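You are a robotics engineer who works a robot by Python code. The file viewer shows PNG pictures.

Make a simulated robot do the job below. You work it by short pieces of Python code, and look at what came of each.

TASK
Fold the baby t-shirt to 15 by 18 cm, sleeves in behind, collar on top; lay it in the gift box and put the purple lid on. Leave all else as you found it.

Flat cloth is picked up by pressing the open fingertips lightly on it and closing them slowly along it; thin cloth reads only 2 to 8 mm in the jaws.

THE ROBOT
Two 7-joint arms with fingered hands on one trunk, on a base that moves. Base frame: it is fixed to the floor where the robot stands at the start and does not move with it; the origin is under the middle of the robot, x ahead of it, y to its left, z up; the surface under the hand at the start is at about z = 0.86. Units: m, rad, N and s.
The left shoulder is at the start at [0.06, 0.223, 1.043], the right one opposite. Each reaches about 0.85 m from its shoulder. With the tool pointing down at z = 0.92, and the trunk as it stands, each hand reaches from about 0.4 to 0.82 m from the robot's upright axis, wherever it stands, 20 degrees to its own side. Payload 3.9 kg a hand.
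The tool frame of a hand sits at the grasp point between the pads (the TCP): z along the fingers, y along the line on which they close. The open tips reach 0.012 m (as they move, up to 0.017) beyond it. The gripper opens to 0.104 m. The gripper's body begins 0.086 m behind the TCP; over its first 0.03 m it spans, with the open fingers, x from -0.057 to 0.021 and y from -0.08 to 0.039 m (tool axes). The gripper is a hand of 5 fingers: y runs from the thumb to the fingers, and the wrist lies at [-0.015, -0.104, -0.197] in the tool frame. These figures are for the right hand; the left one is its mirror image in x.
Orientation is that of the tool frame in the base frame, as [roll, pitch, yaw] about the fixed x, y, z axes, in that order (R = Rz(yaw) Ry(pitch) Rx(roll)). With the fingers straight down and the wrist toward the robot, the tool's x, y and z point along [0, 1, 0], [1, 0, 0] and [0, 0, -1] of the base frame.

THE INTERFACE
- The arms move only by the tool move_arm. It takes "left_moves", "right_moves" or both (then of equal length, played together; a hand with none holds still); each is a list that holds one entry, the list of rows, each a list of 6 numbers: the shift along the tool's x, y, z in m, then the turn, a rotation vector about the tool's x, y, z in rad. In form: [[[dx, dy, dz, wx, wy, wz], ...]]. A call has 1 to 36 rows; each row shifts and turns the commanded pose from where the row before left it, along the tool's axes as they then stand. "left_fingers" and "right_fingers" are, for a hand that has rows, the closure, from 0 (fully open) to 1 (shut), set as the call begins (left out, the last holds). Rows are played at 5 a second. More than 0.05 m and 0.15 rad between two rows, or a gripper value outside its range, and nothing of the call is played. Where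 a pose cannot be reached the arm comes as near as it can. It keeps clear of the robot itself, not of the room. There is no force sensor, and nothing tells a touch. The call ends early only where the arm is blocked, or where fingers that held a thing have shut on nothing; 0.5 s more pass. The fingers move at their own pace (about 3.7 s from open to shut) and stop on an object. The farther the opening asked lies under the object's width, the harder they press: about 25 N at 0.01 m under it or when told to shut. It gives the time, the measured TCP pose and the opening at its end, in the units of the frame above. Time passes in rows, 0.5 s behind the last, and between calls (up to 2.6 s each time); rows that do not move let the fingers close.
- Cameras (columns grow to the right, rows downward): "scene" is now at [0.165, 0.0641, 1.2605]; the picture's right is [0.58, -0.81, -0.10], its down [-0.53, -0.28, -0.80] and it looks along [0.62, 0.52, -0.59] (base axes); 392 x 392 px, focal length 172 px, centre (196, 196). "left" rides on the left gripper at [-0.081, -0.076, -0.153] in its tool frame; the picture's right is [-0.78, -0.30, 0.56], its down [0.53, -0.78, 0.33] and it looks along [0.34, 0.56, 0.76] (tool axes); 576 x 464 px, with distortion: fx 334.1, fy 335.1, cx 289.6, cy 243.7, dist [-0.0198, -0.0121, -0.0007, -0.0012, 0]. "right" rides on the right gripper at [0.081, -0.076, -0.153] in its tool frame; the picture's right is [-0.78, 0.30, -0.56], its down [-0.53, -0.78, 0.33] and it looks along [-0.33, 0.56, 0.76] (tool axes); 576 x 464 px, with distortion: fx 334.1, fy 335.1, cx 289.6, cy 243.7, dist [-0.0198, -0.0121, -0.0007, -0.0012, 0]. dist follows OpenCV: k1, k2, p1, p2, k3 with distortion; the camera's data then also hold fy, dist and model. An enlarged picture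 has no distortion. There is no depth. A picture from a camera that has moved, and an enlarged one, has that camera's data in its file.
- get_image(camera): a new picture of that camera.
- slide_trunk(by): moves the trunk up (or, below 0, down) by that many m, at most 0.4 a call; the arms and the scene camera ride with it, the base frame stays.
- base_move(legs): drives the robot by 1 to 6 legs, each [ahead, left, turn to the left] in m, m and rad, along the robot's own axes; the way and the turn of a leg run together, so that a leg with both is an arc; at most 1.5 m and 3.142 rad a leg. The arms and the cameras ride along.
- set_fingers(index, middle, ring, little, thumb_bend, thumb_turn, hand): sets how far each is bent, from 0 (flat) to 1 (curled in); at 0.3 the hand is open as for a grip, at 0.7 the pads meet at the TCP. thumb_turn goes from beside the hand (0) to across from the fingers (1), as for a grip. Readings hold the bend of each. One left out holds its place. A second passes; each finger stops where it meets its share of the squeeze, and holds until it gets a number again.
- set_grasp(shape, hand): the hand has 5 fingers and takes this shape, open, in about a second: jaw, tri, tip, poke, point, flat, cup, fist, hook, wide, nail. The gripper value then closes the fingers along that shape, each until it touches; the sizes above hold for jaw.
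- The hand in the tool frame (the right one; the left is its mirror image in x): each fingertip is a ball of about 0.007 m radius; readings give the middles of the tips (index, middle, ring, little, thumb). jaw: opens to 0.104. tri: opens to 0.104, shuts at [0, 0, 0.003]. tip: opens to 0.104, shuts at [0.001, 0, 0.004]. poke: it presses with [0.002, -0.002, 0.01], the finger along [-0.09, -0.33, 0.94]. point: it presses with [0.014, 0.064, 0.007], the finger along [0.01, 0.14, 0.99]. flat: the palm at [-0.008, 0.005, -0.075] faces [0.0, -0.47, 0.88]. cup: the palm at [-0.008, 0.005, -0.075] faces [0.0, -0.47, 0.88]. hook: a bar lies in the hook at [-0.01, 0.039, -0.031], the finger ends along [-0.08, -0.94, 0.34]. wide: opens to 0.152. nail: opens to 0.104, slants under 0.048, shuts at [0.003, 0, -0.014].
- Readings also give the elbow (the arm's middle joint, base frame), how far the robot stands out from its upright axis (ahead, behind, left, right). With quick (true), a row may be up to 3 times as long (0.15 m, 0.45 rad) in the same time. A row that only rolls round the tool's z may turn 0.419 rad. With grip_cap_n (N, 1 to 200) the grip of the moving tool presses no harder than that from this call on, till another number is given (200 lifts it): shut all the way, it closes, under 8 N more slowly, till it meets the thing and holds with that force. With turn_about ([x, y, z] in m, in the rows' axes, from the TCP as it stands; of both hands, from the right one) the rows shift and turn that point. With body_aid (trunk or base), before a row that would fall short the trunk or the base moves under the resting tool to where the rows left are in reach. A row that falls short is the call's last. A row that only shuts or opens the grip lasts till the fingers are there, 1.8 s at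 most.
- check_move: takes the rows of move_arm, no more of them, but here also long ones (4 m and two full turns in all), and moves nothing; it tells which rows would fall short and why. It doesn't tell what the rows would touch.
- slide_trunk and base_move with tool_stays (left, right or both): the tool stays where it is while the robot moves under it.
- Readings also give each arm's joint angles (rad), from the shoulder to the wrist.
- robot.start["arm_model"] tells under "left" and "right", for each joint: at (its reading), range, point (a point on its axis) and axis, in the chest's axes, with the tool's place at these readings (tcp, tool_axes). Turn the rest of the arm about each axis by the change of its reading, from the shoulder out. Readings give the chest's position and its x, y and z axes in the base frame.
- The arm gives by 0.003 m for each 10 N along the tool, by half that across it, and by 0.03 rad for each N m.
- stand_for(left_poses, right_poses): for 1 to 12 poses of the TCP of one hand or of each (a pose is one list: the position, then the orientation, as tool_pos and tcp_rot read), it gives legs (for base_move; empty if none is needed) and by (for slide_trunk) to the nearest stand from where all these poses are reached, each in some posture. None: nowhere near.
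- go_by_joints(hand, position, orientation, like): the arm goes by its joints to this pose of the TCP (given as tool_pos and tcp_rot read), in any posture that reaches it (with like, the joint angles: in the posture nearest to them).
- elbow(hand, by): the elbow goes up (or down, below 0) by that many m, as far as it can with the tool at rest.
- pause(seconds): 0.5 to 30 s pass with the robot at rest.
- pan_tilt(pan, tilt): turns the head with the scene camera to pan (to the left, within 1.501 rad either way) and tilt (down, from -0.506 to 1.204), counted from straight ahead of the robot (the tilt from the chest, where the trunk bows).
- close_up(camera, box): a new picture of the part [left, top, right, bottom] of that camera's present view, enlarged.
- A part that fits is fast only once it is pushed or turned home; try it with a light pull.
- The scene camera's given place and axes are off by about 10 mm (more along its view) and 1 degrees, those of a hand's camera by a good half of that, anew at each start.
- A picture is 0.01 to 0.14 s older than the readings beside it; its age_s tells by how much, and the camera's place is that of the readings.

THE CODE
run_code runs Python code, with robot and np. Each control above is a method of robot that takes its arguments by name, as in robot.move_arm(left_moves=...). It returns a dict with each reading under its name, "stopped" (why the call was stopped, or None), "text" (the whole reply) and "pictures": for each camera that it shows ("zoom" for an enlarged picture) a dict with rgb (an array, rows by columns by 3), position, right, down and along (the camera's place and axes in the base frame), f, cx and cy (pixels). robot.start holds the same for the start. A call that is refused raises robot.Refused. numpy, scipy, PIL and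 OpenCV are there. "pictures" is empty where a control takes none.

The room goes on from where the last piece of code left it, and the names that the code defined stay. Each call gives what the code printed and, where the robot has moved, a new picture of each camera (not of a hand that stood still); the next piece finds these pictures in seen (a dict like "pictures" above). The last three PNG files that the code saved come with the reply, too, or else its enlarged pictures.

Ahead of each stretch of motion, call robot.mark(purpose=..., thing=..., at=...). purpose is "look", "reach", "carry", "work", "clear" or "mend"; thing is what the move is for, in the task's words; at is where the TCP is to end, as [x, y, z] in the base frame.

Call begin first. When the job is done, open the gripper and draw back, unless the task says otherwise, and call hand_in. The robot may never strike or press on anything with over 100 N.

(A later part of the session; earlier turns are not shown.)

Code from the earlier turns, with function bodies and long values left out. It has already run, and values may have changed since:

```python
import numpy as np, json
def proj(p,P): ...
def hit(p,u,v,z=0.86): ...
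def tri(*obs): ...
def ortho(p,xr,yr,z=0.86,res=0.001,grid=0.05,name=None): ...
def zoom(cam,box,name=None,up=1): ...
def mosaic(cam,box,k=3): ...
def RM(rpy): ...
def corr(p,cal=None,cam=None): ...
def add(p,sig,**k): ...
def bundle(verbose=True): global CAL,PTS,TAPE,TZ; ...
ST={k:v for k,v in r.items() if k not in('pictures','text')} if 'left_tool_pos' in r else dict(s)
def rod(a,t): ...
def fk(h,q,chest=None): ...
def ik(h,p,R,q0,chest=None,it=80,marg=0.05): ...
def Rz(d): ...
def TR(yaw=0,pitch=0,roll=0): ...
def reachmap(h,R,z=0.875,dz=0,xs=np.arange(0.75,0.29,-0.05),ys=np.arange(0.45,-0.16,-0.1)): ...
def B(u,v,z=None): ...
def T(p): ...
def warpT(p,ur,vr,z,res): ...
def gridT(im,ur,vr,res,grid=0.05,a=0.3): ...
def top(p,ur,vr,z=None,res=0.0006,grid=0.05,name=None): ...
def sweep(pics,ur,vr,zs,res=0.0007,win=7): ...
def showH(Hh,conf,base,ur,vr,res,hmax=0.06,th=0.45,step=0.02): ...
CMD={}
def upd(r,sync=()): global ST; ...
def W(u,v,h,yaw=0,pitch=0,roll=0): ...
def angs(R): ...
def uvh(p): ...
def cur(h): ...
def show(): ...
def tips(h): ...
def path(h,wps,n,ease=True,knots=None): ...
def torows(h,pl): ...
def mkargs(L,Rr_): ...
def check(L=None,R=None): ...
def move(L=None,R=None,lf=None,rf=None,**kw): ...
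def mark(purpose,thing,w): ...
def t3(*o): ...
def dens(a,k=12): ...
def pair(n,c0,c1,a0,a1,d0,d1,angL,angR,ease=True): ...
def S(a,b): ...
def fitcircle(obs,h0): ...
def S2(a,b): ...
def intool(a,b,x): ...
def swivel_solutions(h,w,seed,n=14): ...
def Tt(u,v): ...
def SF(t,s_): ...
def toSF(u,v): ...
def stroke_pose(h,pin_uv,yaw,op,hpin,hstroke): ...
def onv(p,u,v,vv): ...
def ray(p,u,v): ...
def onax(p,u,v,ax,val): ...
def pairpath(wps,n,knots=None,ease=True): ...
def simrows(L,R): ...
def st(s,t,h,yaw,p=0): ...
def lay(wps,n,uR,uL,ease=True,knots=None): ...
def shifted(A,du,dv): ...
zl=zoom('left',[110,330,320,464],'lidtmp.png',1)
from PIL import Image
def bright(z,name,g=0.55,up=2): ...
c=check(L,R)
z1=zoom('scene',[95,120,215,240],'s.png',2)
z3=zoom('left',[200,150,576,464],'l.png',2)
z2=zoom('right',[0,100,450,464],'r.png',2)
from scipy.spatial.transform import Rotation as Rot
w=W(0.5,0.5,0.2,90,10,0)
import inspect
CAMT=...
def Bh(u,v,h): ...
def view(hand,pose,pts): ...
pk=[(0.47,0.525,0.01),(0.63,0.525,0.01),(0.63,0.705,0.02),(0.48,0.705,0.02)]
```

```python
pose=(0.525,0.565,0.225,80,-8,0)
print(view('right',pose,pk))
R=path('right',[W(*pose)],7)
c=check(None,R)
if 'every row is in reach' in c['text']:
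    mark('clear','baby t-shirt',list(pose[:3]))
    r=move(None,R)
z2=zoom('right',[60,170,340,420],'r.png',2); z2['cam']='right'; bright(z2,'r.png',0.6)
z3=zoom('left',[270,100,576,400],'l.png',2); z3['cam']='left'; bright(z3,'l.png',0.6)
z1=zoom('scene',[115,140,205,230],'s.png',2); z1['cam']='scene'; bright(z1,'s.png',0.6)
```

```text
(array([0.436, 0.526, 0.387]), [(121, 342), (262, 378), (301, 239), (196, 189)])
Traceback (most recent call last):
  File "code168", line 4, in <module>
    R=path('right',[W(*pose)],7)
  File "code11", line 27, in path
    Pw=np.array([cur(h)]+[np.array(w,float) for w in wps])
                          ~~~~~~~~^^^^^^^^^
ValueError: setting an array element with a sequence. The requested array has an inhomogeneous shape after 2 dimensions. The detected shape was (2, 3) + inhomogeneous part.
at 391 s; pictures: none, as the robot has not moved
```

```python
R=path('right',[pose],7)
c=check(None,R)
if 'every row is in reach' in c['text']:
    mark('clear','baby t-shirt',list(pose[:3]))
    r=move(None,R)
z2=zoom('right',[60,170,340,420],'r.png',2); z2['cam']='right'; bright(z2,'r.png',0.6)
z3=zoom('left',[270,100,576,400],'l.png',2); z3['cam']='left'; bright(z3,'l.png',0.6)
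z1=zoom('scene',[115,140,205,230],'s.png',2); z1['cam']='scene'; bright(z1,'s.png',0.6)
```

```text
every row is in reach
right fingertips at the last pose, as now bent (base frame): [[0.39, 0.678, 1.081], [0.407, 0.678, 1.081], [0.423, 0.68, 1.085], [0.439, 0.684, 1.096], [0.397, 0.643, 1.087]]
left uvh [0.6067 0.6618 0.1841] ang [-90.1  -8.   -0. ] err [ 0.7 -0.2 -0.9] w 0.0204 jaw q [2.154, 0.552, -1.602, 1.019, 2.215, -1.637, -0.984] elbow [0.359 0.855 0.294]
right uvh [0.5246 0.5654 0.2255] ang [79.9 -7.8 -0. ] err [-0.4  0.4  0.5] w 0.02 jaw q [2.199, 0.106, -1.417, 1.141, 2.042, -1.429, -0.251] elbow [0.385 0.239 0.326]
stopped None clock 393.2 chest [0.055 0.48  0.187]
at 393 s; pictures: scene, right, r.png, l.png, s.png
```

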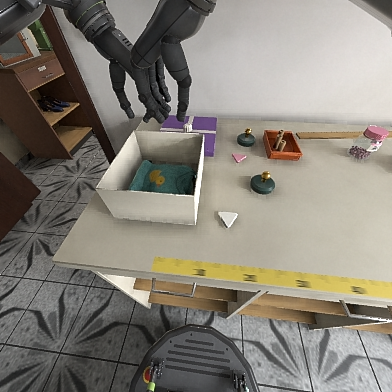

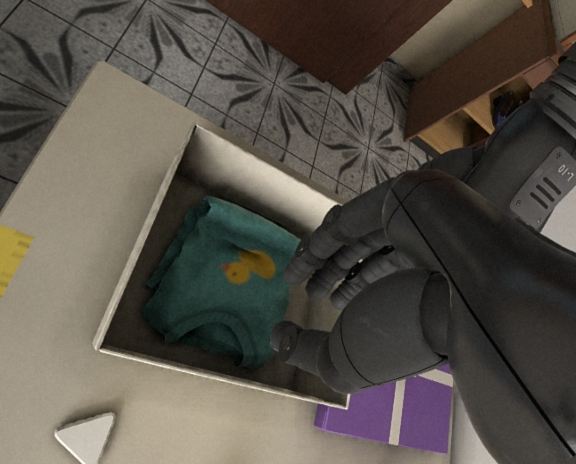

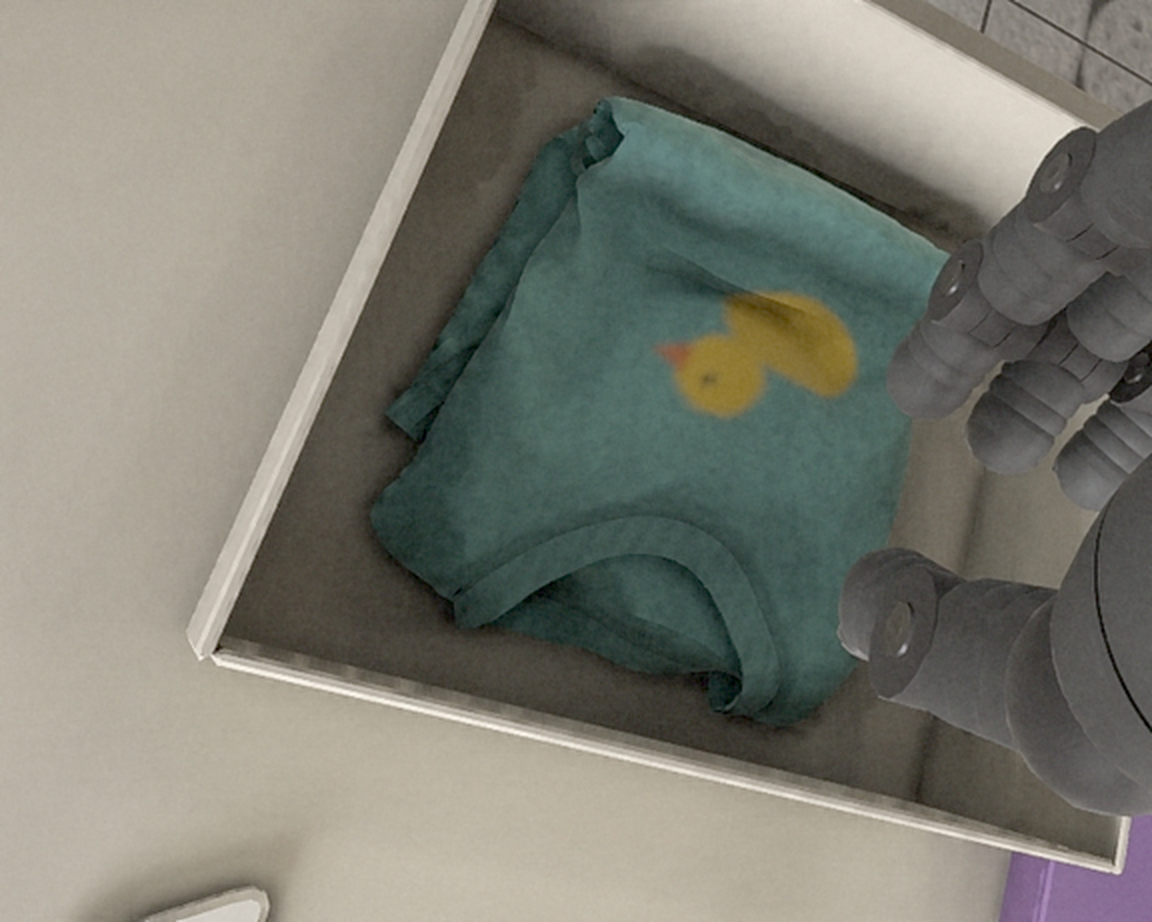

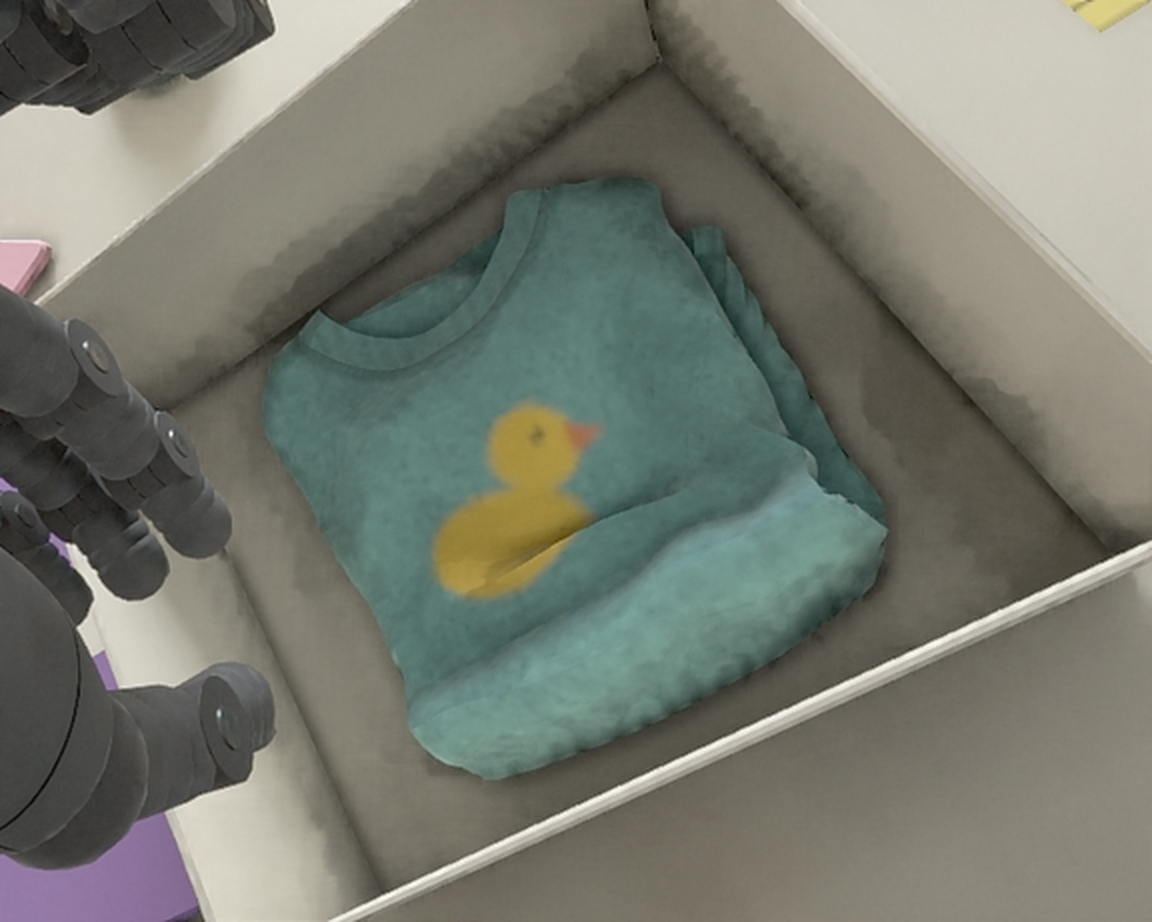

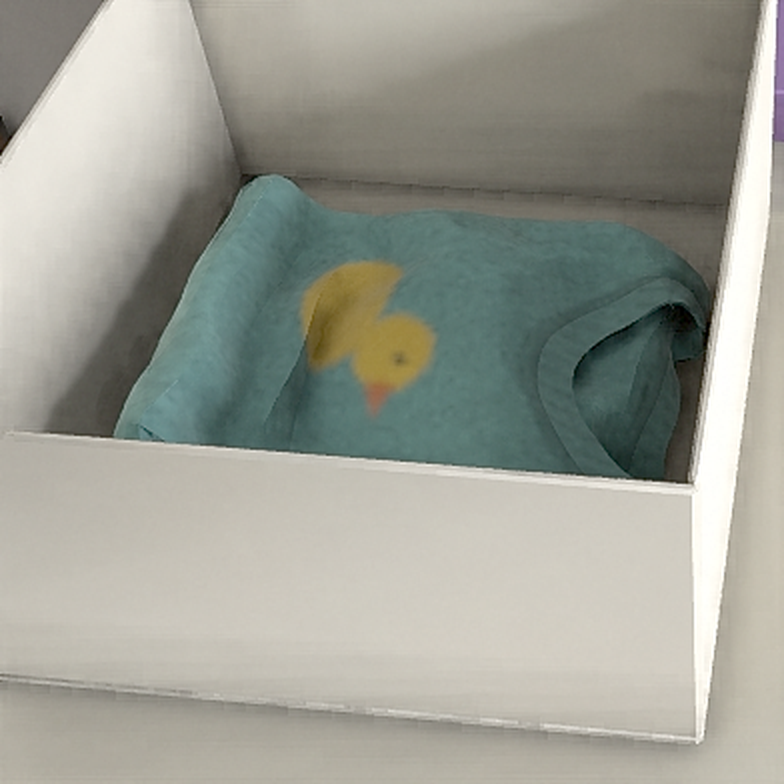

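```python
import cv2
print('hem corner',t3((z2,388/2,412/2),(z3,718/2,228/2)))
print('near collar tip',t3((z2,465/2,628/2),(z3,510/2,195/2)))
print('far collar tip',t3((z2,725/2,712/2),(z3,320/2,312/2)))
print('stub near',t3((z2,612/2,103/2),(z3,812/2,470/2)))
def mask(z):
    a=z['rgb'].astype(float)+1
    m=((a[...,1]/a[...,0]>1.25)&(a[...,2]/a[...,0]>1.15)).astype(np.uint8)
    m=cv2.morphologyEx(m,cv2.MORPH_OPEN,np.ones((3,3)))
    cs,_=cv2.findContours(m,cv2.RETR_EXTERNAL,cv2.CHAIN_APPROX_NONE)
    c=max(cs,key=cv2.contourArea)
    return c[:,0,:]
for z in (z3,z2):
    c=mask(z)[::4]
    for h in (0.008,0.015,0.022):
        P=np.array([onax(z,x,y,2,h)[:2] for x,y in c]).astype(np.float32)
        rr=cv2.minAreaRect(P*1000)
        print(z['cam'],h,np.round(rr[0],1),np.round(rr[1],1),round(rr[2],1),'u',np.round([P[:,0].min(),P[:,0].max()],4),'v',np.round([P[:,1].min(),P[:,1].max()],4),'fill',round(cv2.contourArea(P*1000)/(rr[1][0]*rr[1][1]),3))
ur,vr=(0.45,0.66),(0.51,0.72)
res=sweep([z3,z2,z1],ur,vr,np.arange(0,0.062,0.002))
print(type(res),len(res))
```

```text
hem corner (array([0.4683, 0.585 , 0.0086]), [0.0009, 0.0009])
near collar tip (array([0.5108, 0.5338, 0.0115]), [0.0009, 0.0009])
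far collar tip (array([0.5904, 0.5303, 0.0175]), [0.0006, 0.0006])
stub near (array([0.4919, 0.6753, 0.0635]), [0.0045, 0.0045])
left 0.008 [554.3 618. ] [178.5 167.7] 85.1 u [0.4676 0.6351] v [0.525  0.7061] fill 0.847
left 0.015 [553.9 620.1] [174.8 164.4] 85.0 u [0.4688 0.6328] v [0.529  0.7063] fill 0.846
left 0.022 [553.3 622.2] [171.1 160.8] 85.1 u [0.4701 0.6306] v [0.533  0.7066] fill 0.846
right 0.008 [553.5 621. ] [178.6 167.1] 88.1 u [0.4687 0.6365] v [0.5303 0.7093] fill 0.845
right 0.015 [551.3 619.2] [175.2 163.9] 88.0 u [0.4681 0.6327] v [0.5302 0.7058] fill 0.845
right 0.022 [549.1 617.5] [171.9 160.8] 88.0 u [0.4675 0.629 ] v [0.5301 0.7024] fill 0.845
<class 'tuple'> 2
at 393 s; pictures: none, as the robot has not moved
```

```python
Hh,conf=res
base=top(z3,ur,vr,z=TZ+0.025,res=0.0007,grid=0.05)
print(type(base), getattr(base,'shape',None) or getattr(base,'size',None), Hh.shape, np.nanmin(Hh),np.nanmax(Hh))
```

```text
<class 'numpy.ndarray'> (300, 300, 3) (300, 300) 0.0 0.06
at 393 s; pictures: none, as the robot has not moved
```

```python
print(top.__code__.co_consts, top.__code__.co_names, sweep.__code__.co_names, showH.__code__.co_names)
b1=top(z3,ur,vr,z=TZ+0.025,res=0.0007,grid=0.05)
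b2=top(z3,ur,vr,z=0.025,res=0.0007,grid=0.05)
o=showH(Hh,conf,b1,ur,vr,0.0007)
print(type(o))
Image.fromarray(np.hstack([b1,b2])).resize((1200,600)).save('t.png')
if isinstance(o,np.ndarray): Image.fromarray(o).resize((o.shape[1]*3,o.shape[0]*3)).save('h.png')
elif o is not None: o.save('h.png')
```

```text
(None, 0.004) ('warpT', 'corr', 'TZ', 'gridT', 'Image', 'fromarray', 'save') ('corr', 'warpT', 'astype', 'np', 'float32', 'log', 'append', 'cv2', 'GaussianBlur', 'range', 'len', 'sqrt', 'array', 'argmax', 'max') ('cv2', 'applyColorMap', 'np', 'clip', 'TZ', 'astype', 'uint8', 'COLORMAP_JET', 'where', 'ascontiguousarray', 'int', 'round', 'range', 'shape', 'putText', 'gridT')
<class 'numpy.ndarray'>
at 393 s; pictures: t.png, h.png
```

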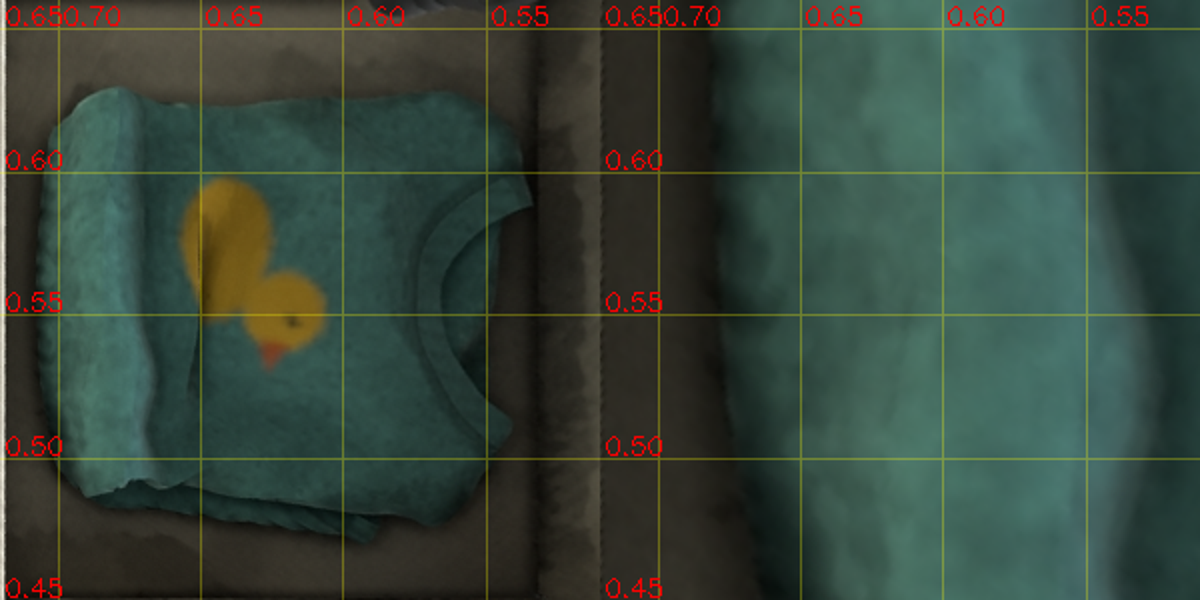

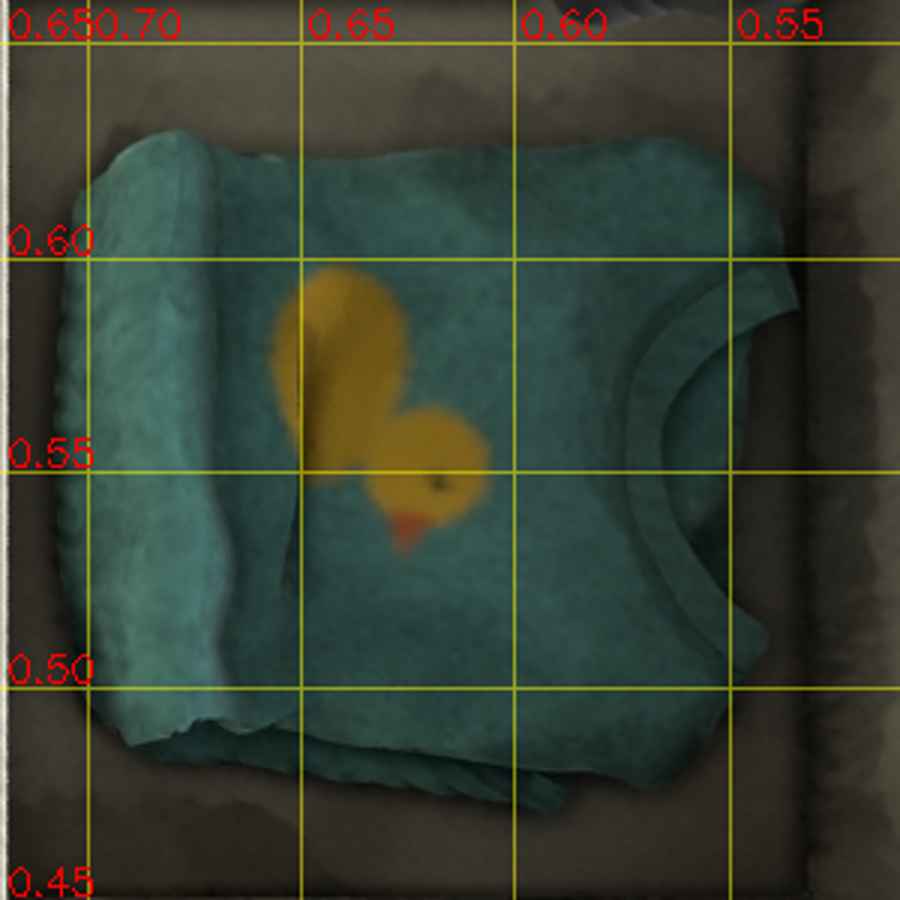

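```python
Hh,conf=sweep([z3,z2,z1],ur,vr,TZ+np.arange(0,0.066,0.002),win=9)
o=showH(Hh,conf,b1,ur,vr,0.0007,th=0.3)
Image.fromarray(o).resize((900,900)).save('h.png')
# ridge profile from the scene picture: silhouette of the ridge against the left wall, and from right camera
for (x,y) in [(272,175),(240,200),(200,270),(160,350),(120,420)]:
    print((x,y),[np.round(onax(z1,x/2,y/2,1,v),4) for v in (0.675,0.685,0.695)])
for (x,y) in [(612,98),(720,130),(830,185),(945,255)]:
    print((x,y),[np.round(onax(z2,x/2,y/2,1,v),4) for v in (0.675,0.685,0.695)])
for (x,y) in [(412,705),(540,635),(700,530),(805,470)]:
    print((x,y),[np.round(onax(z3,x/2,y/2,2,h),4) for h in (0.03,0.04,0.05)])
```

```text
(272, 175) [array([0.6092, 0.675 , 0.0533]), array([0.6295, 0.685 , 0.0366]), array([0.6499, 0.695 , 0.0199])]
(240, 200) [array([0.5833, 0.675 , 0.0639]), array([0.6022, 0.685 , 0.0477]), array([0.6211, 0.695 , 0.0316])]
(200, 270) [array([0.5472, 0.675 , 0.0668]), array([0.5642, 0.685 , 0.0509]), array([0.5812, 0.695 , 0.0349])]
(160, 350) [array([0.5131, 0.675 , 0.0673]), array([0.5282, 0.685 , 0.0514]), array([0.5434, 0.695 , 0.0355])]
(120, 420) [array([0.4839, 0.675 , 0.0699]), array([0.4975, 0.685 , 0.054 ]), array([0.5111, 0.695 , 0.0382])]
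(612, 98) [array([0.486 , 0.675 , 0.0711]), array([0.4895, 0.685 , 0.0502]), array([0.493 , 0.695 , 0.0293])]
(720, 130) [array([0.5147, 0.675 , 0.0823]), array([0.5201, 0.685 , 0.0622]), array([0.5255, 0.695 , 0.042 ])]
(830, 185) [array([0.5512, 0.675 , 0.0811]), array([0.559 , 0.685 , 0.0609]), array([0.5669, 0.695 , 0.0407])]
(945, 255) [array([0.5985, 0.675 , 0.0717]), array([0.6095, 0.685 , 0.0509]), array([0.6205, 0.695 , 0.03  ])]
(412, 705) [array([0.6241, 0.6731, 0.03  ]), array([0.621 , 0.6745, 0.04  ]), array([0.618 , 0.6759, 0.05  ])]
(540, 635) [array([0.5785, 0.6727, 0.03  ]), array([0.5769, 0.6741, 0.04  ]), array([0.5753, 0.6755, 0.05  ])]
(700, 530) [array([0.5245, 0.668 , 0.03  ]), array([0.5247, 0.6696, 0.04  ]), array([0.5248, 0.6712, 0.05  ])]
(805, 470) [array([0.4935, 0.6673, 0.03  ]), array([0.4946, 0.6689, 0.04  ]), array([0.4958, 0.6705, 0.05  ])]
at 393 s; pictures: h.png
```

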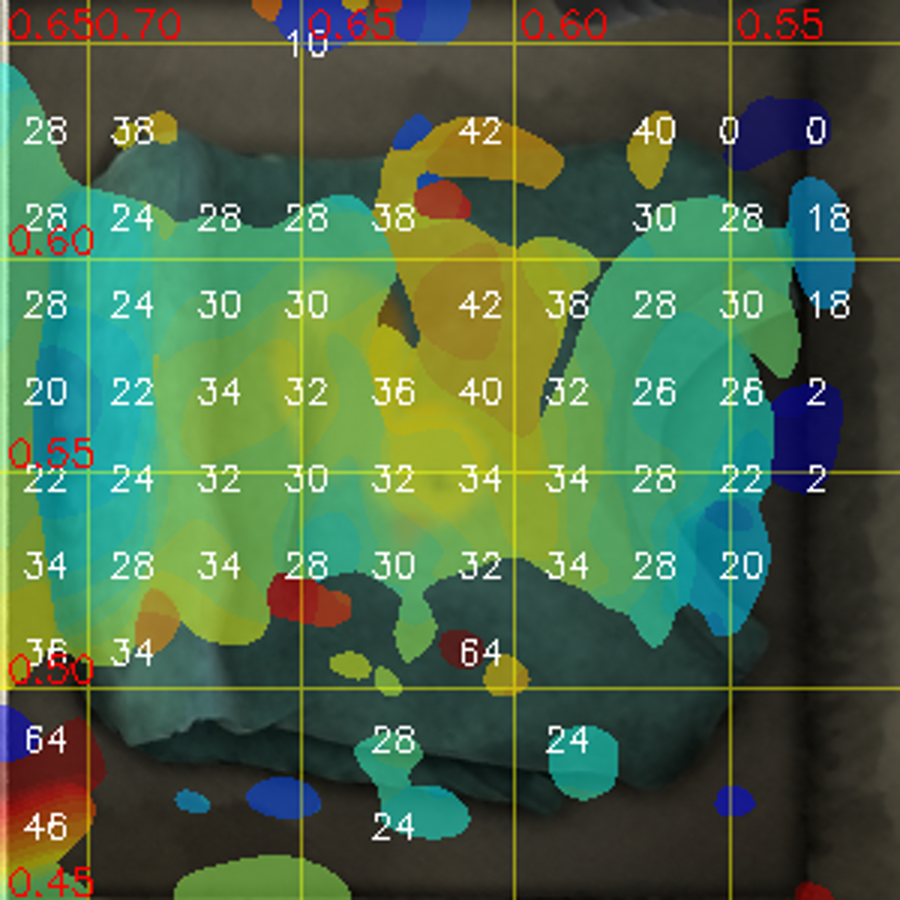

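```python
zs1=zoom('scene',[155,100,221,166],'s.png',3); zs1['cam']='scene'
im=Image.fromarray(zl['rgb']); im.resize((im.width*2,im.height*2),Image.LANCZOS).save('l.png')
zr=zoom('right',[300,340,470,464],'r.png',2); zr['cam']='right'
```

```text
at 393 s; pictures: s.png, l.png, r.png
```

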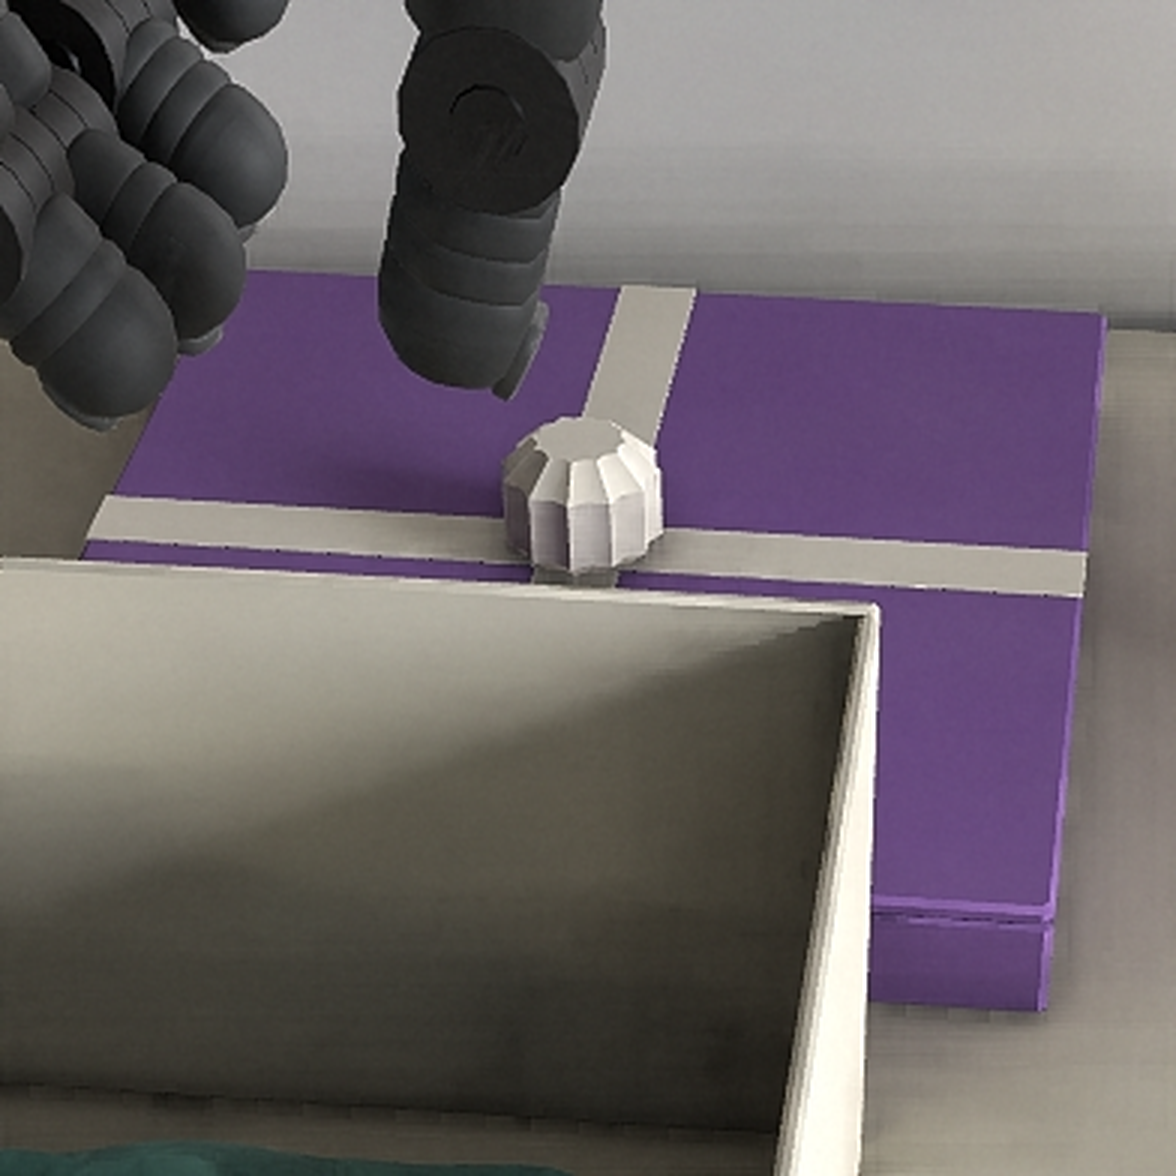

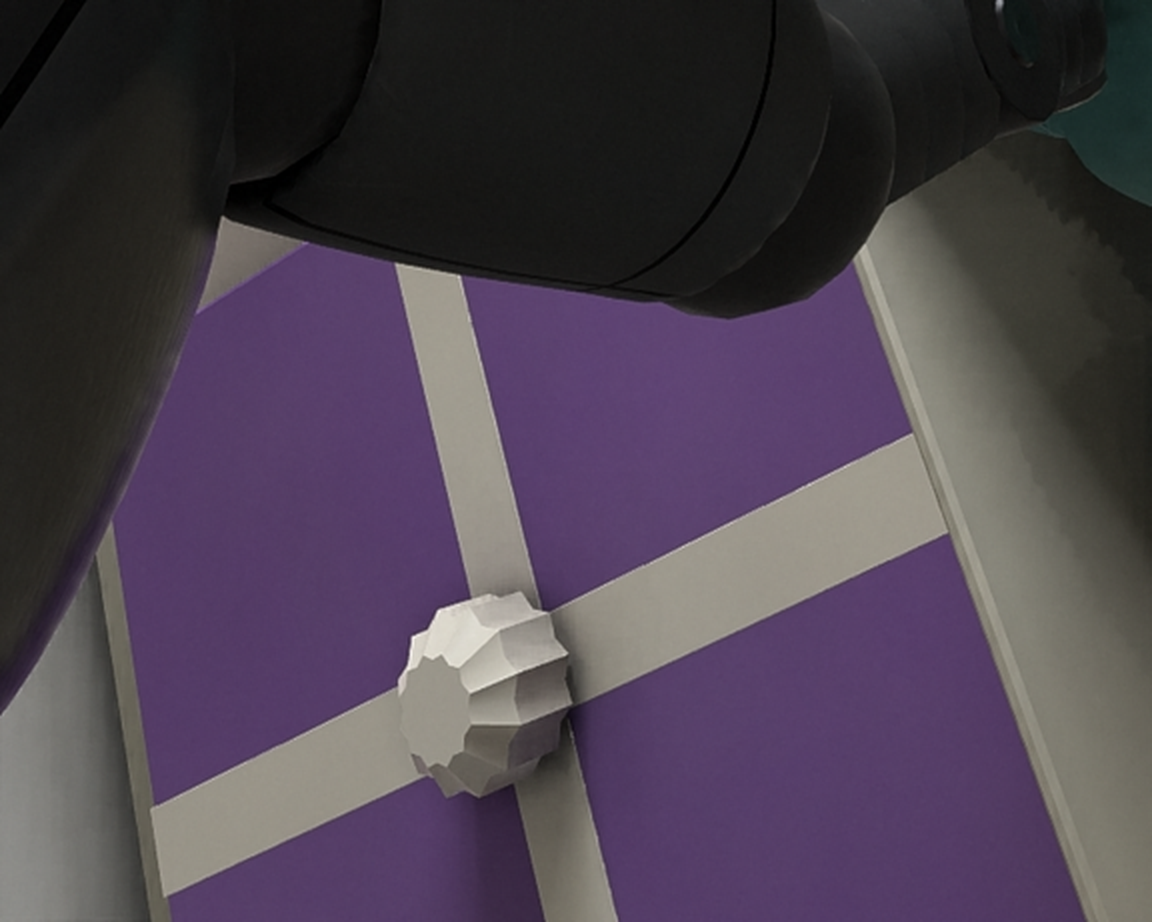

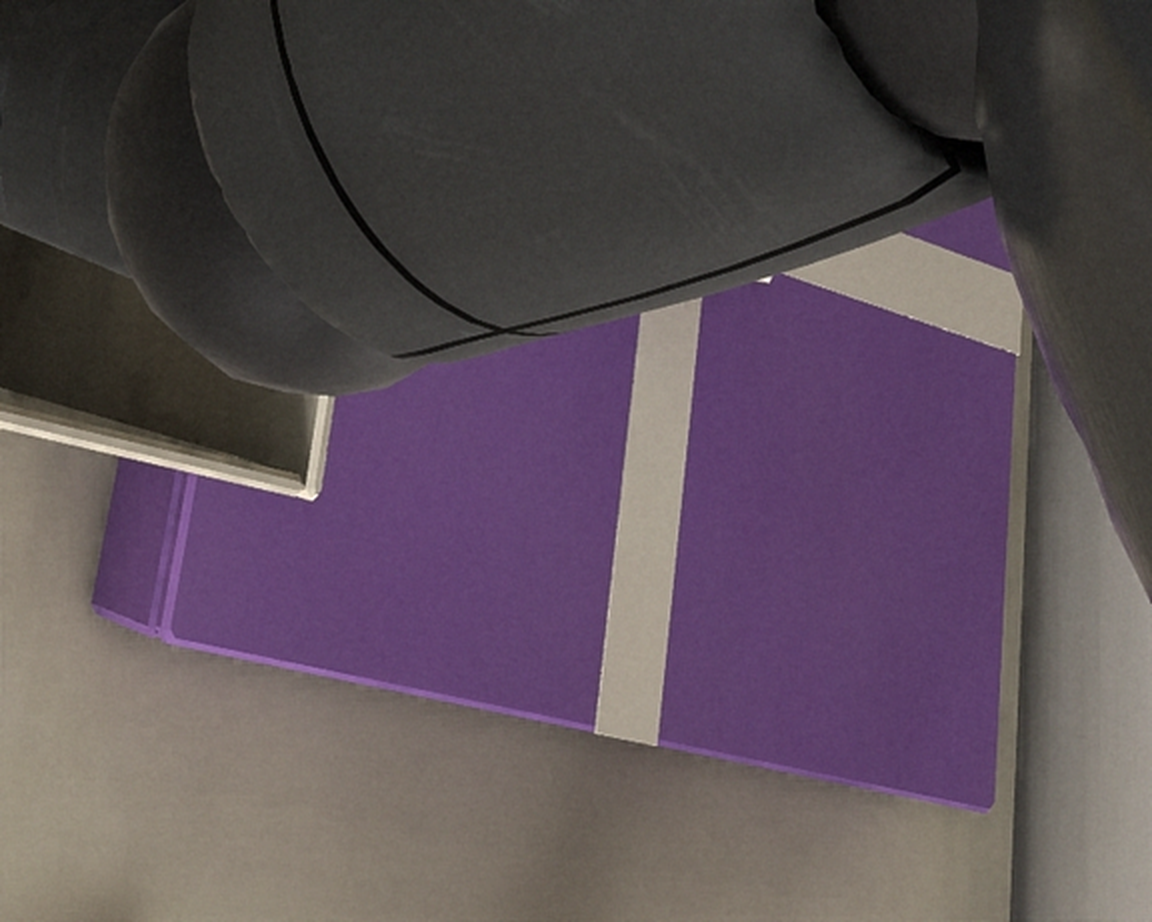

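```python
S=lambda x,y:(zs1,x/3,y/3)
Lf=lambda x,y:(zl,x/2,y/2)
Rr=lambda x,y:(zr,x/2,y/2)
print('knob top',t3(S(582,439),Lf(435,710)))
print('far ribbon right',t3(S(696,290),Lf(151,808)), t3(Lf(151,808),Rr(1019,354)))
print('far ribbon left',t3(S(621,287),Lf(165,896)))
print('near right top',t3(S(1052,908),Rr(168,642)))
print('near right bottom',onax(*S(1046,1010),2,0),onax(*Rr(92,607),2,0))
for hh in (0.020,0.022,0.024):
    print('h',hh)
    print('  scene',[np.round(onax(*S(x,y),2,hh)[:2],4).tolist() for x,y in [(1052,908),(1106,314),(696,290),(621,287),(107,495),(87,539),(1087,552),(1084,597)]])
    print('  right',[np.round(onax(*Rr(x,y),2,hh)[:2],4).tolist() for x,y in [(168,642),(993,811),(1019,354),(595,733),(657,745)]])
    print('  left',[np.round(onax(*Lf(x,y),2,hh)[:2],4).tolist() for x,y in [(151,808),(165,896),(912,435),(948,533),(396,264),(460,276),(543,918),(617,918)]])
print('knob sides scene',[np.round(onax(*S(x,y),0,0.837),4) for x,y in [(503,487),(661,487),(505,530),(662,530),(540,437),(623,440)]])
print('knob front scene',[np.round(onax(*S(x,y),0,u),4) for x,y,u in [(572,503,0.82),(572,572,0.82)]])
```

```text
knob top (array([0.8422, 0.5888, 0.0431]), [0.0001, 0.0001])
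far ribbon right (array([0.9613, 0.5785, 0.0197]), [0.0003, 0.0003]) (array([0.9573, 0.5785, 0.0237]), [0.0007, 0.0007])
far ribbon left (array([0.9612, 0.5966, 0.0197]), [0.0004, 0.0004])
near right top (array([0.724 , 0.483 , 0.0177]), [0.0005, 0.0005])
near right bottom [0.7161 0.4829 0.    ] [0.719  0.4837 0.    ]
h 0.02
  scene [[0.7205, 0.4835], [0.9579, 0.4806], [0.9603, 0.5787], [0.96, 0.5968], [0.8514, 0.6963], [0.8327, 0.6962], [0.8493, 0.4814], [0.831, 0.4814]]
  right [[0.7223, 0.4827], [0.9617, 0.4808], [0.964, 0.5791], [0.8334, 0.4812], [0.8516, 0.4812]]
  left [[0.9614, 0.5783], [0.9614, 0.5963], [0.7329, 0.5816], [0.7327, 0.5995], [0.8487, 0.4982], [0.8309, 0.5087], [0.8515, 0.6301], [0.8329, 0.6351]]
h 0.022
  scene [[0.7177, 0.4835], [0.9537, 0.4807], [0.956, 0.5782], [0.9557, 0.5962], [0.8478, 0.6951], [0.8292, 0.695], [0.8457, 0.4814], [0.8275, 0.4814]]
  right [[0.7208, 0.4829], [0.9588, 0.481], [0.961, 0.5788], [0.8312, 0.4814], [0.8493, 0.4814]]
  left [[0.9586, 0.5785], [0.9585, 0.5964], [0.7316, 0.5818], [0.7313, 0.5995], [0.8466, 0.499], [0.829, 0.5094], [0.8494, 0.63], [0.8309, 0.6349]]
h 0.024
  scene [[0.7148, 0.4835], [0.9495, 0.4807], [0.9518, 0.5776], [0.9515, 0.5955], [0.8442, 0.6939], [0.8257, 0.6938], [0.8421, 0.4815], [0.824, 0.4815]]
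  right [[0.7192, 0.4832], [0.9559, 0.4813], [0.9581, 0.5785], [0.829, 0.4817], [0.847, 0.4817]]
  left [[0.9558, 0.5787], [0.9557, 0.5965], [0.7302, 0.582], [0.73, 0.5996], [0.8445, 0.4997], [0.827, 0.5101], [0.8473, 0.6298], [0.8289, 0.6348]]
knob sides scene [array([0.837 , 0.6051, 0.0345]), array([0.837 , 0.5715, 0.0363]), array([0.837 , 0.6053, 0.0248]), array([0.837 , 0.5715, 0.0267]), array([0.837 , 0.5966, 0.0459]), array([0.837 , 0.5792, 0.0462])]
knob front scene [array([0.82  , 0.5877, 0.041 ]), array([0.82  , 0.5883, 0.0257])]
at 393 s; pictures: none, as the robot has not moved
```

```python
def pose6(*a):
    p,Rm=W(*a)
    return list(map(float,p))+list(map(float,Rot.from_matrix(Rm).as_euler('xyz')))
for yaw in (-10,-20,0):
  for pitch in (0,4,8):
    r=robot.stand_for(left_poses=[pose6(0.839,0.5885,0.034,yaw,pitch,0),pose6(0.839,0.5885,0.15,yaw,pitch,0),pose6(0.559,0.617,0.15,yaw,pitch,0),pose6(0.559,0.617,0.12,yaw,pitch,0)])
    print(yaw,pitch,r['text'][:200].replace('\n',' | '))
print({k:v for k,v in ST.items() if k not in ('pictures','text','arm_model')} if isinstance(ST,dict) else ST)
```

```text
-10 0 legs: [[0.0, 0.0, -1.047]] | by: 0.0
-10 4 legs: [[0.0, 0.0, -1.047]] | by: 0.0
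-10 8 legs: [[0.0, 0.0, -1.047]] | by: 0.0
-20 0 legs: [[0.0, 0.0, -1.047]] | by: 0.0
-20 4 legs: [[0.0, 0.0, -1.047]] | by: 0.0
-20 8 legs: [[0.0, 0.0, -1.047]] | by: 0.0
0 0 legs: [[0.0, 0.0, -1.047]] | by: 0.0
0 4 legs: [[0.0, 0.0, -1.047]] | by: 0.0
0 8 legs: [[0.0, 0.0, -0.524]] | by: 0.0
{'stopped': None, 'clock': 393.2, 'left_tool_pos': [0.4565, 0.7731, 1.0464], 'left_tcp_rot': [-3.002, 0.0, 0.206], 'left_gripper_width': 0.0204, 'left_shape': 'jaw', 'left_bend': [0.62, 0.62, 0.62, 0.62, 0.62, 1.0], 'left_fingertips': [[-0.0058, 0.0167, 0.0035], [0.0111, 0.0169, 0.0041], [0.0279, 0.0175, 0.001], [0.0427, 0.0201, -0.0122], [-0.0004, -0.0193, 0.0026]], 'left_joint angles': [2.154, 0.552, -1.602, 1.019, 2.215, -1.637, -0.984], 'left_elbow': [0.174, 0.911, 1.156], 'right_tool_pos': [0.3962, 0.6618, 1.0878], 'right_tcp_rot': [-3.006, 0.0, -3.11], 'right_gripper_width': 0.02, 'right_shape': 'jaw', 'right_bend': [0.62, 0.62, 0.62, 0.62, 0.63, 1.0], 'right_fingertips': [[0.0059, 0.0182, 0.0039], [-0.0102, 0.0173, 0.0044], [-0.0273, 0.0182, 0.0011], [-0.0428, 0.0198, -0.0123], [0.0003, -0.0176, 0.0031]], 'right_joint angles': [2.199, 0.106, -1.417, 1.141, 2.042, -1.429, -0.251], 'right_elbow': [0.327, 0.314, 1.188], "right joints allow a turn about the tool's z of": [1.92, -0.698], 'trunk travel left (down, up)': [-0.168, 0.223], 'robot x, y, heading': [-0.0703, 0.4726, 0.204], 'stands out': [0.64, 0.42, 0.44, 0.31], 'chest position': [-0.0452, 0.4813, 1.049], 'chest axes': [[0.963, 0.2003, -0.1803], [-0.2038, 0.979, -0.0011], [0.1763, 0.0378, 0.9836]], 'head pan, tilt': [0.099, 0.702]}
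at 393 s; pictures: scene
```

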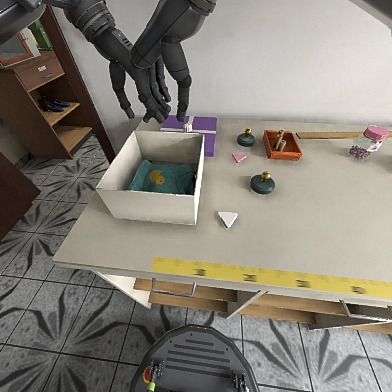

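```python
def rows_for(h,wps,n):
    return path(h,wps,n)
import io,contextlib
for yaw in (-25,-10,5):
  for pitch in (0,4,7,10):
    L=path('left',[(0.68,0.65,0.20,-45,5,0),(0.80,0.60,0.15,yaw,pitch+10,0),(0.839,0.5885,0.07,yaw,pitch,0),(0.839,0.5885,0.034,yaw,pitch,0)],24)
    with contextlib.redirect_stdout(io.StringIO()):
        c=check(L,None)
    t=c['text']
    print(yaw,pitch,t[:t.find('left fingertips')][:420].replace('\n',' | '))
```

```text
-25 0 left hand would fall short: row 19, 20, 21 (row 19: the arm is stretched; short by 0.021 m and 0.052 rad; the last pose is in reach with the trunk moved by -0.15 m; with body_aid the robot looks for a place from which the rows are in reach) | 
-25 4 left hand would fall short: row 19, 20, 21 (row 19: the arm is stretched; short by 0.007 m and 0.017 rad; the last pose is in reach with the trunk moved by -0.05 m; with body_aid the robot looks for a place from which the rows are in reach) | 
-25 7 left hand would fall short: row 20, 21 (row 20: the arm is stretched; short by 0.012 m and 0.035 rad; the last pose is in reach with the trunk moved by -0.05 m; with body_aid the robot looks for a place from which the rows are in reach) | 
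-25 10 every row is in reach | 
-10 0 left hand would fall short: row 19, 20, 21 (row 19: the arm is stretched; short by 0.007 m and 0.017 rad; the last pose is in reach with the trunk moved by -0.1 m; with body_aid the robot looks for a place from which the rows are in reach) | 
-10 4 left hand would fall short: row 20, 21 (row 20: the arm is stretched; short by 0.011 m and 0.017 rad; the last pose is in reach with the trunk moved by -0.05 m; with body_aid the robot looks for a place from which the rows are in reach) | 
-10 7 every row is in reach | 
-10 10 every row is in reach | 
5 0 left hand would fall short: row 19, 20, 21, 22, 23, 24 (row 19: the arm would meet the other arm; short by 0.006 m and 0.017 rad; the last pose is in reach with the trunk moved by -0.1 m; with body_aid the robot looks for a place from which the rows are in reach) | 
5 4 left hand would fall short: row 20, 21, 22, 23, 24 (row 20: the arm would meet the other arm; short by 0.017 m and 0.035 rad; the last pose is in reach with the trunk moved by -0.05 m; with body_aid the robot looks for a place from which the rows are in reach) | 
5 7 left hand would fall short: row 20, 21, 22, 23, 24 (row 20: the arm would meet the other arm; short by 0.007 m and 0.017 rad; another posture of the arm reaches the last pose; with body_aid the robot looks for a place from which the rows are in reach) | 
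5 10 left hand would fall short: row 17 (row 17: the arm would meet the other arm; short by 0.016 m and 0.035 rad; another posture of the arm reaches the last pose; with body_aid the robot looks for a place from which the rows are in reach) |
at 393 s; pictures: scene
```

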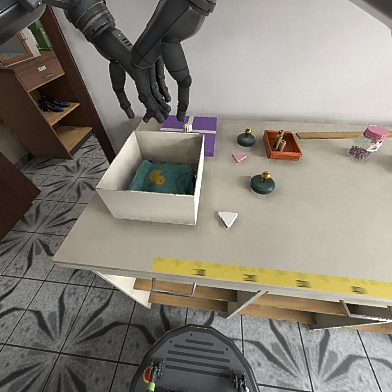

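```python
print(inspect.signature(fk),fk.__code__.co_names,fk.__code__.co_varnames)
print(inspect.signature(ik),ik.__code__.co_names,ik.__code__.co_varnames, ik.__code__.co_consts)
am=robot.start['arm_model']['left']
print(am)
```

```text
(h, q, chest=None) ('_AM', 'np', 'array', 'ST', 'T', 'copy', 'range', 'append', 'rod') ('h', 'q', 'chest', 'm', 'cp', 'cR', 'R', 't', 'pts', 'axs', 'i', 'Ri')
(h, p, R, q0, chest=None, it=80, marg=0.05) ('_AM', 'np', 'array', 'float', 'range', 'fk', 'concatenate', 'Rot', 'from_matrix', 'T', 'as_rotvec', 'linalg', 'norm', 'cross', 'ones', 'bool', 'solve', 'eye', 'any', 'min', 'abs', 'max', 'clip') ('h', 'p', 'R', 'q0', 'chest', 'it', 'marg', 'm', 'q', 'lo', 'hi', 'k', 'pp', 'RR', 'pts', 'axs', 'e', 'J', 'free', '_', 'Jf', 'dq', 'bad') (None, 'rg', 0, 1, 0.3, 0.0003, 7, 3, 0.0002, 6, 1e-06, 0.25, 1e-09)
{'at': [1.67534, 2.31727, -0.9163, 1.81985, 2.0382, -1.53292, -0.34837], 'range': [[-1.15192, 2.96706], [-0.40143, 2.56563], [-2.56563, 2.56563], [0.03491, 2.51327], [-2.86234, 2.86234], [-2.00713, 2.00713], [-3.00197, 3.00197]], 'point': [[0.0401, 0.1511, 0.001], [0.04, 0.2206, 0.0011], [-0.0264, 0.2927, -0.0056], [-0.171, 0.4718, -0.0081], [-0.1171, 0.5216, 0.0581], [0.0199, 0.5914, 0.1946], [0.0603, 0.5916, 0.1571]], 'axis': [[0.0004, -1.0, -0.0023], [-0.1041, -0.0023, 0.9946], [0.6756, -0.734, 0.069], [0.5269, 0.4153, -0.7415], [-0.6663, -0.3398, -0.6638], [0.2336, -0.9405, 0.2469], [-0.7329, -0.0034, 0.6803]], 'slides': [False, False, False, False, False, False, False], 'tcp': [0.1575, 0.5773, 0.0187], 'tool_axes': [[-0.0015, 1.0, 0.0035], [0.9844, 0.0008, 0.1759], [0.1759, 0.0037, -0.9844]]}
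at 393 s; pictures: none, as the robot has not moved
```

```python
q0=ST['left_joint angles']
o=fk('left',q0)
print([np.round(np.array(a),3) for a in o[:2]], ST['left_tool_pos'])
print(np.round([uvh(p) for p in o[2]],3))
p,Rm=W(0.839,0.5885,0.034,-10,7,0)
o=ik('left',p,Rm,q0); print(o)
```

```text
[array([0.457, 0.771, 1.047]), array([[ 0.979,  0.203, -0.03 ],
       [ 0.206, -0.969,  0.138],
       [-0.001, -0.141, -0.99 ]])] [0.4565, 0.7731, 1.0464]
[[0.096 0.631 0.18 ]
 [0.096 0.701 0.18 ]
 [0.173 0.752 0.213]
 [0.363 0.854 0.293]
 [0.451 0.828 0.328]
 [0.622 0.735 0.395]
 [0.622 0.709 0.347]]
(array([ 1.88120006,  0.06052125, -1.94436175,  0.3977408 ,  1.8233786 ,
       -0.79245398,  0.19456473]), np.float64(0.00021100459011811032))
at 393 s; pictures: none, as the robot has not moved
```

```python
bx,by_,bh=ST['robot x, y, heading']
def Rz(a): return Rot.from_euler('z',a).as_matrix()
def simturn(h,theta,poses,q0,fwd=0.0):
    c=np.array([bx,by_,0]); d=fwd*np.array([np.cos(bh),np.sin(bh),0])
    q=np.array(q0); out=[]
    for ps_ in poses:
        p,Rm=W(*ps_)
        p2=Rz(-theta)@(p-c-d)+c; R2=Rz(-theta)@Rm
        q,e=ik(h,p2,R2,q)
        pts=[uvh(Rz(theta)@(np.array(a)-c)+c+d) for a in fk(h,q)[2]]
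        out.append((ps_,np.round(q,2),round(float(e),4),np.round(pts[3],3),np.round(pts[5],3)))
    return out
for th_ in (-0.2,-0.3,-0.45):
  for yaw in (-15,):
    print('theta',th_,'yaw',yaw)
    poses=[(0.66,0.58,0.19,-60,0,0),(0.75,0.58,0.16,-35,0,0),(0.82,0.5885,0.10,yaw,0,0),(0.839,0.5885,0.034,yaw,0,0),(0.835,0.589,0.10,yaw,0,0),(0.81,0.59,0.165,yaw,0,0),(0.68,0.605,0.17,yaw,0,0),(0.559,0.617,0.16,yaw,0,0),(0.559,0.617,0.12,yaw,0,0)]
    for o in simturn('left',th_,poses,q0): print('  ',*o)
```

```text
theta -0.2 yaw -15
   (0.66, 0.58, 0.19, -60, 0, 0) [ 2.42  0.22 -2.52  0.89  2.63 -1.96 -2.92] 0.0793 [0.408 0.69  0.368] [0.678 0.551 0.37 ]
   (0.75, 0.58, 0.16, -35, 0, 0) [ 2.28  0.13 -2.52  0.68  2.53 -1.96 -2.95] 0.1287 [0.429 0.656 0.332] [0.704 0.529 0.34 ]
   (0.82, 0.5885, 0.1, -15, 0, 0) [ 2.03  0.28 -2.27  0.33  2.81 -1.83 -2.15] 0.1276 [0.458 0.694 0.256] [0.757 0.654 0.288]
   (0.839, 0.5885, 0.034, -15, 0, 0) [ 1.94  0.28 -2.28  0.33  2.81 -1.76 -2.21] 0.1377 [0.463 0.694 0.227] [0.764 0.654 0.232]
   (0.835, 0.589, 0.1, -15, 0, 0) [ 2.03  0.28 -2.27  0.33  2.81 -1.83 -2.16] 0.1414 [0.458 0.695 0.255] [0.757 0.655 0.287]
   (0.81, 0.59, 0.165, -15, 0, 0) [ 2.12  0.28 -2.25  0.33  2.81 -1.84 -2.1 ] 0.1304 [0.45  0.696 0.283] [0.745 0.657 0.342]
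   (0.68, 0.605, 0.17, -15, 0, 0) [ 2.22  0.36 -2.29  0.52  2.81 -1.96 -2.02] 0.0345 [0.438 0.723 0.309] [0.731 0.664 0.361]
   (0.559, 0.617, 0.16, -15, 0, 0) [ 2.48  0.64 -2.32  1.22  2.81 -1.74 -1.83] 0.0 [0.383 0.82  0.352] [0.648 0.674 0.357]
   (0.559, 0.617, 0.12, -15, 0, 0) [ 2.44  0.67 -2.34  1.29  2.78 -1.65 -1.86] 0.0 [0.387 0.827 0.339] [0.648 0.674 0.317]
theta -0.3 yaw -15
   (0.66, 0.58, 0.19, -60, 0, 0) [ 2.46  0.36 -2.52  0.98  2.59 -1.96 -2.86] 0.0725 [0.425 0.698 0.371] [0.687 0.547 0.37 ]
   (0.75, 0.58, 0.16, -35, 0, 0) [ 2.29  0.32 -2.4   0.78  2.37 -1.96 -2.95] 0.1128 [0.451 0.675 0.33 ] [0.719 0.533 0.339]
   (0.82, 0.5885, 0.1, -15, 0, 0) [ 1.96  0.3  -2.31  0.08  2.81 -1.96 -2.21] 0.112 [0.483 0.655 0.232] [0.78  0.65  0.287]
   (0.839, 0.5885, 0.034, -15, 0, 0) [ 1.86  0.3  -2.31  0.08  2.81 -1.91 -2.27] 0.1227 [0.486 0.655 0.202] [0.788 0.65  0.23 ]
   (0.835, 0.589, 0.1, -15, 0, 0) [ 1.95  0.3  -2.3   0.08  2.81 -1.96 -2.22] 0.1251 [0.483 0.655 0.231] [0.781 0.651 0.286]
   (0.81, 0.59, 0.165, -15, 0, 0) [ 2.05  0.29 -2.3   0.08  2.81 -1.96 -2.16] 0.1173 [0.477 0.656 0.261] [0.768 0.653 0.344]
   (0.68, 0.605, 0.17, -15, 0, 0) [ 2.28  0.49 -2.36  0.6   2.81 -1.96 -2.01] 0.0226 [0.452 0.728 0.317] [0.744 0.663 0.363]
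   (0.559, 0.617, 0.16, -15, 0, 0) [ 2.59  0.78 -2.41  1.33  2.78 -1.71 -1.79] 0.0001 [0.389 0.831 0.351] [0.648 0.674 0.357]
   (0.559, 0.617, 0.12, -15, 0, 0) [ 2.55  0.81 -2.43  1.4   2.75 -1.63 -1.82] 0.0 [0.394 0.837 0.338] [0.648 0.674 0.317]
theta -0.45 yaw -15
   (0.66, 0.58, 0.19, -60, 0, 0) [ 2.55  0.59 -2.52  1.13  2.51 -1.96 -2.75] 0.069 [0.448 0.714 0.368] [0.697 0.541 0.368]
   (0.75, 0.58, 0.16, -35, 0, 0) [ 2.38  0.5  -2.52  0.88  2.38 -1.96 -2.95] 0.0966 [0.472 0.673 0.34 ] [0.739 0.528 0.34 ]
   (0.82, 0.5885, 0.1, -15, 0, 0) [ 2.02  0.5  -2.43  0.18  2.81 -1.96 -2.22] 0.0846 [0.508 0.655 0.245] [0.807 0.65  0.294]
   (0.839, 0.5885, 0.034, -15, 0, 0) [ 1.96  0.56 -2.37  0.33  2.8  -1.83 -2.25] 0.0964 [0.511 0.672 0.227] [0.812 0.645 0.229]
   (0.835, 0.589, 0.1, -15, 0, 0) [ 2.07  0.55 -2.39  0.33  2.8  -1.84 -2.2 ] 0.0988 [0.505 0.673 0.256] [0.805 0.646 0.286]
   (0.81, 0.59, 0.165, -15, 0, 0) [ 2.18  0.55 -2.41  0.33  2.8  -1.86 -2.14] 0.1014 [0.496 0.675 0.285] [0.792 0.648 0.346]
   (0.68, 0.605, 0.17, -15, 0, 0) [ 2.41  0.68 -2.5   0.73  2.81 -1.96 -2.  ] 0.0083 [0.468 0.732 0.327] [0.76  0.662 0.366]
   (0.559, 0.617, 0.16, -15, 0, 0) [ 2.79  1.02 -2.52  1.47  2.68 -1.73 -1.68] 0.0 [0.402 0.848 0.329] [0.648 0.674 0.357]
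   (0.559, 0.617, 0.12, -15, 0, 0) [ 2.73  1.07 -2.52  1.53  2.62 -1.66 -1.7 ] 0.0 [0.406 0.855 0.312] [0.648 0.674 0.317]
at 393 s; pictures: none, as the robot has not moved
```

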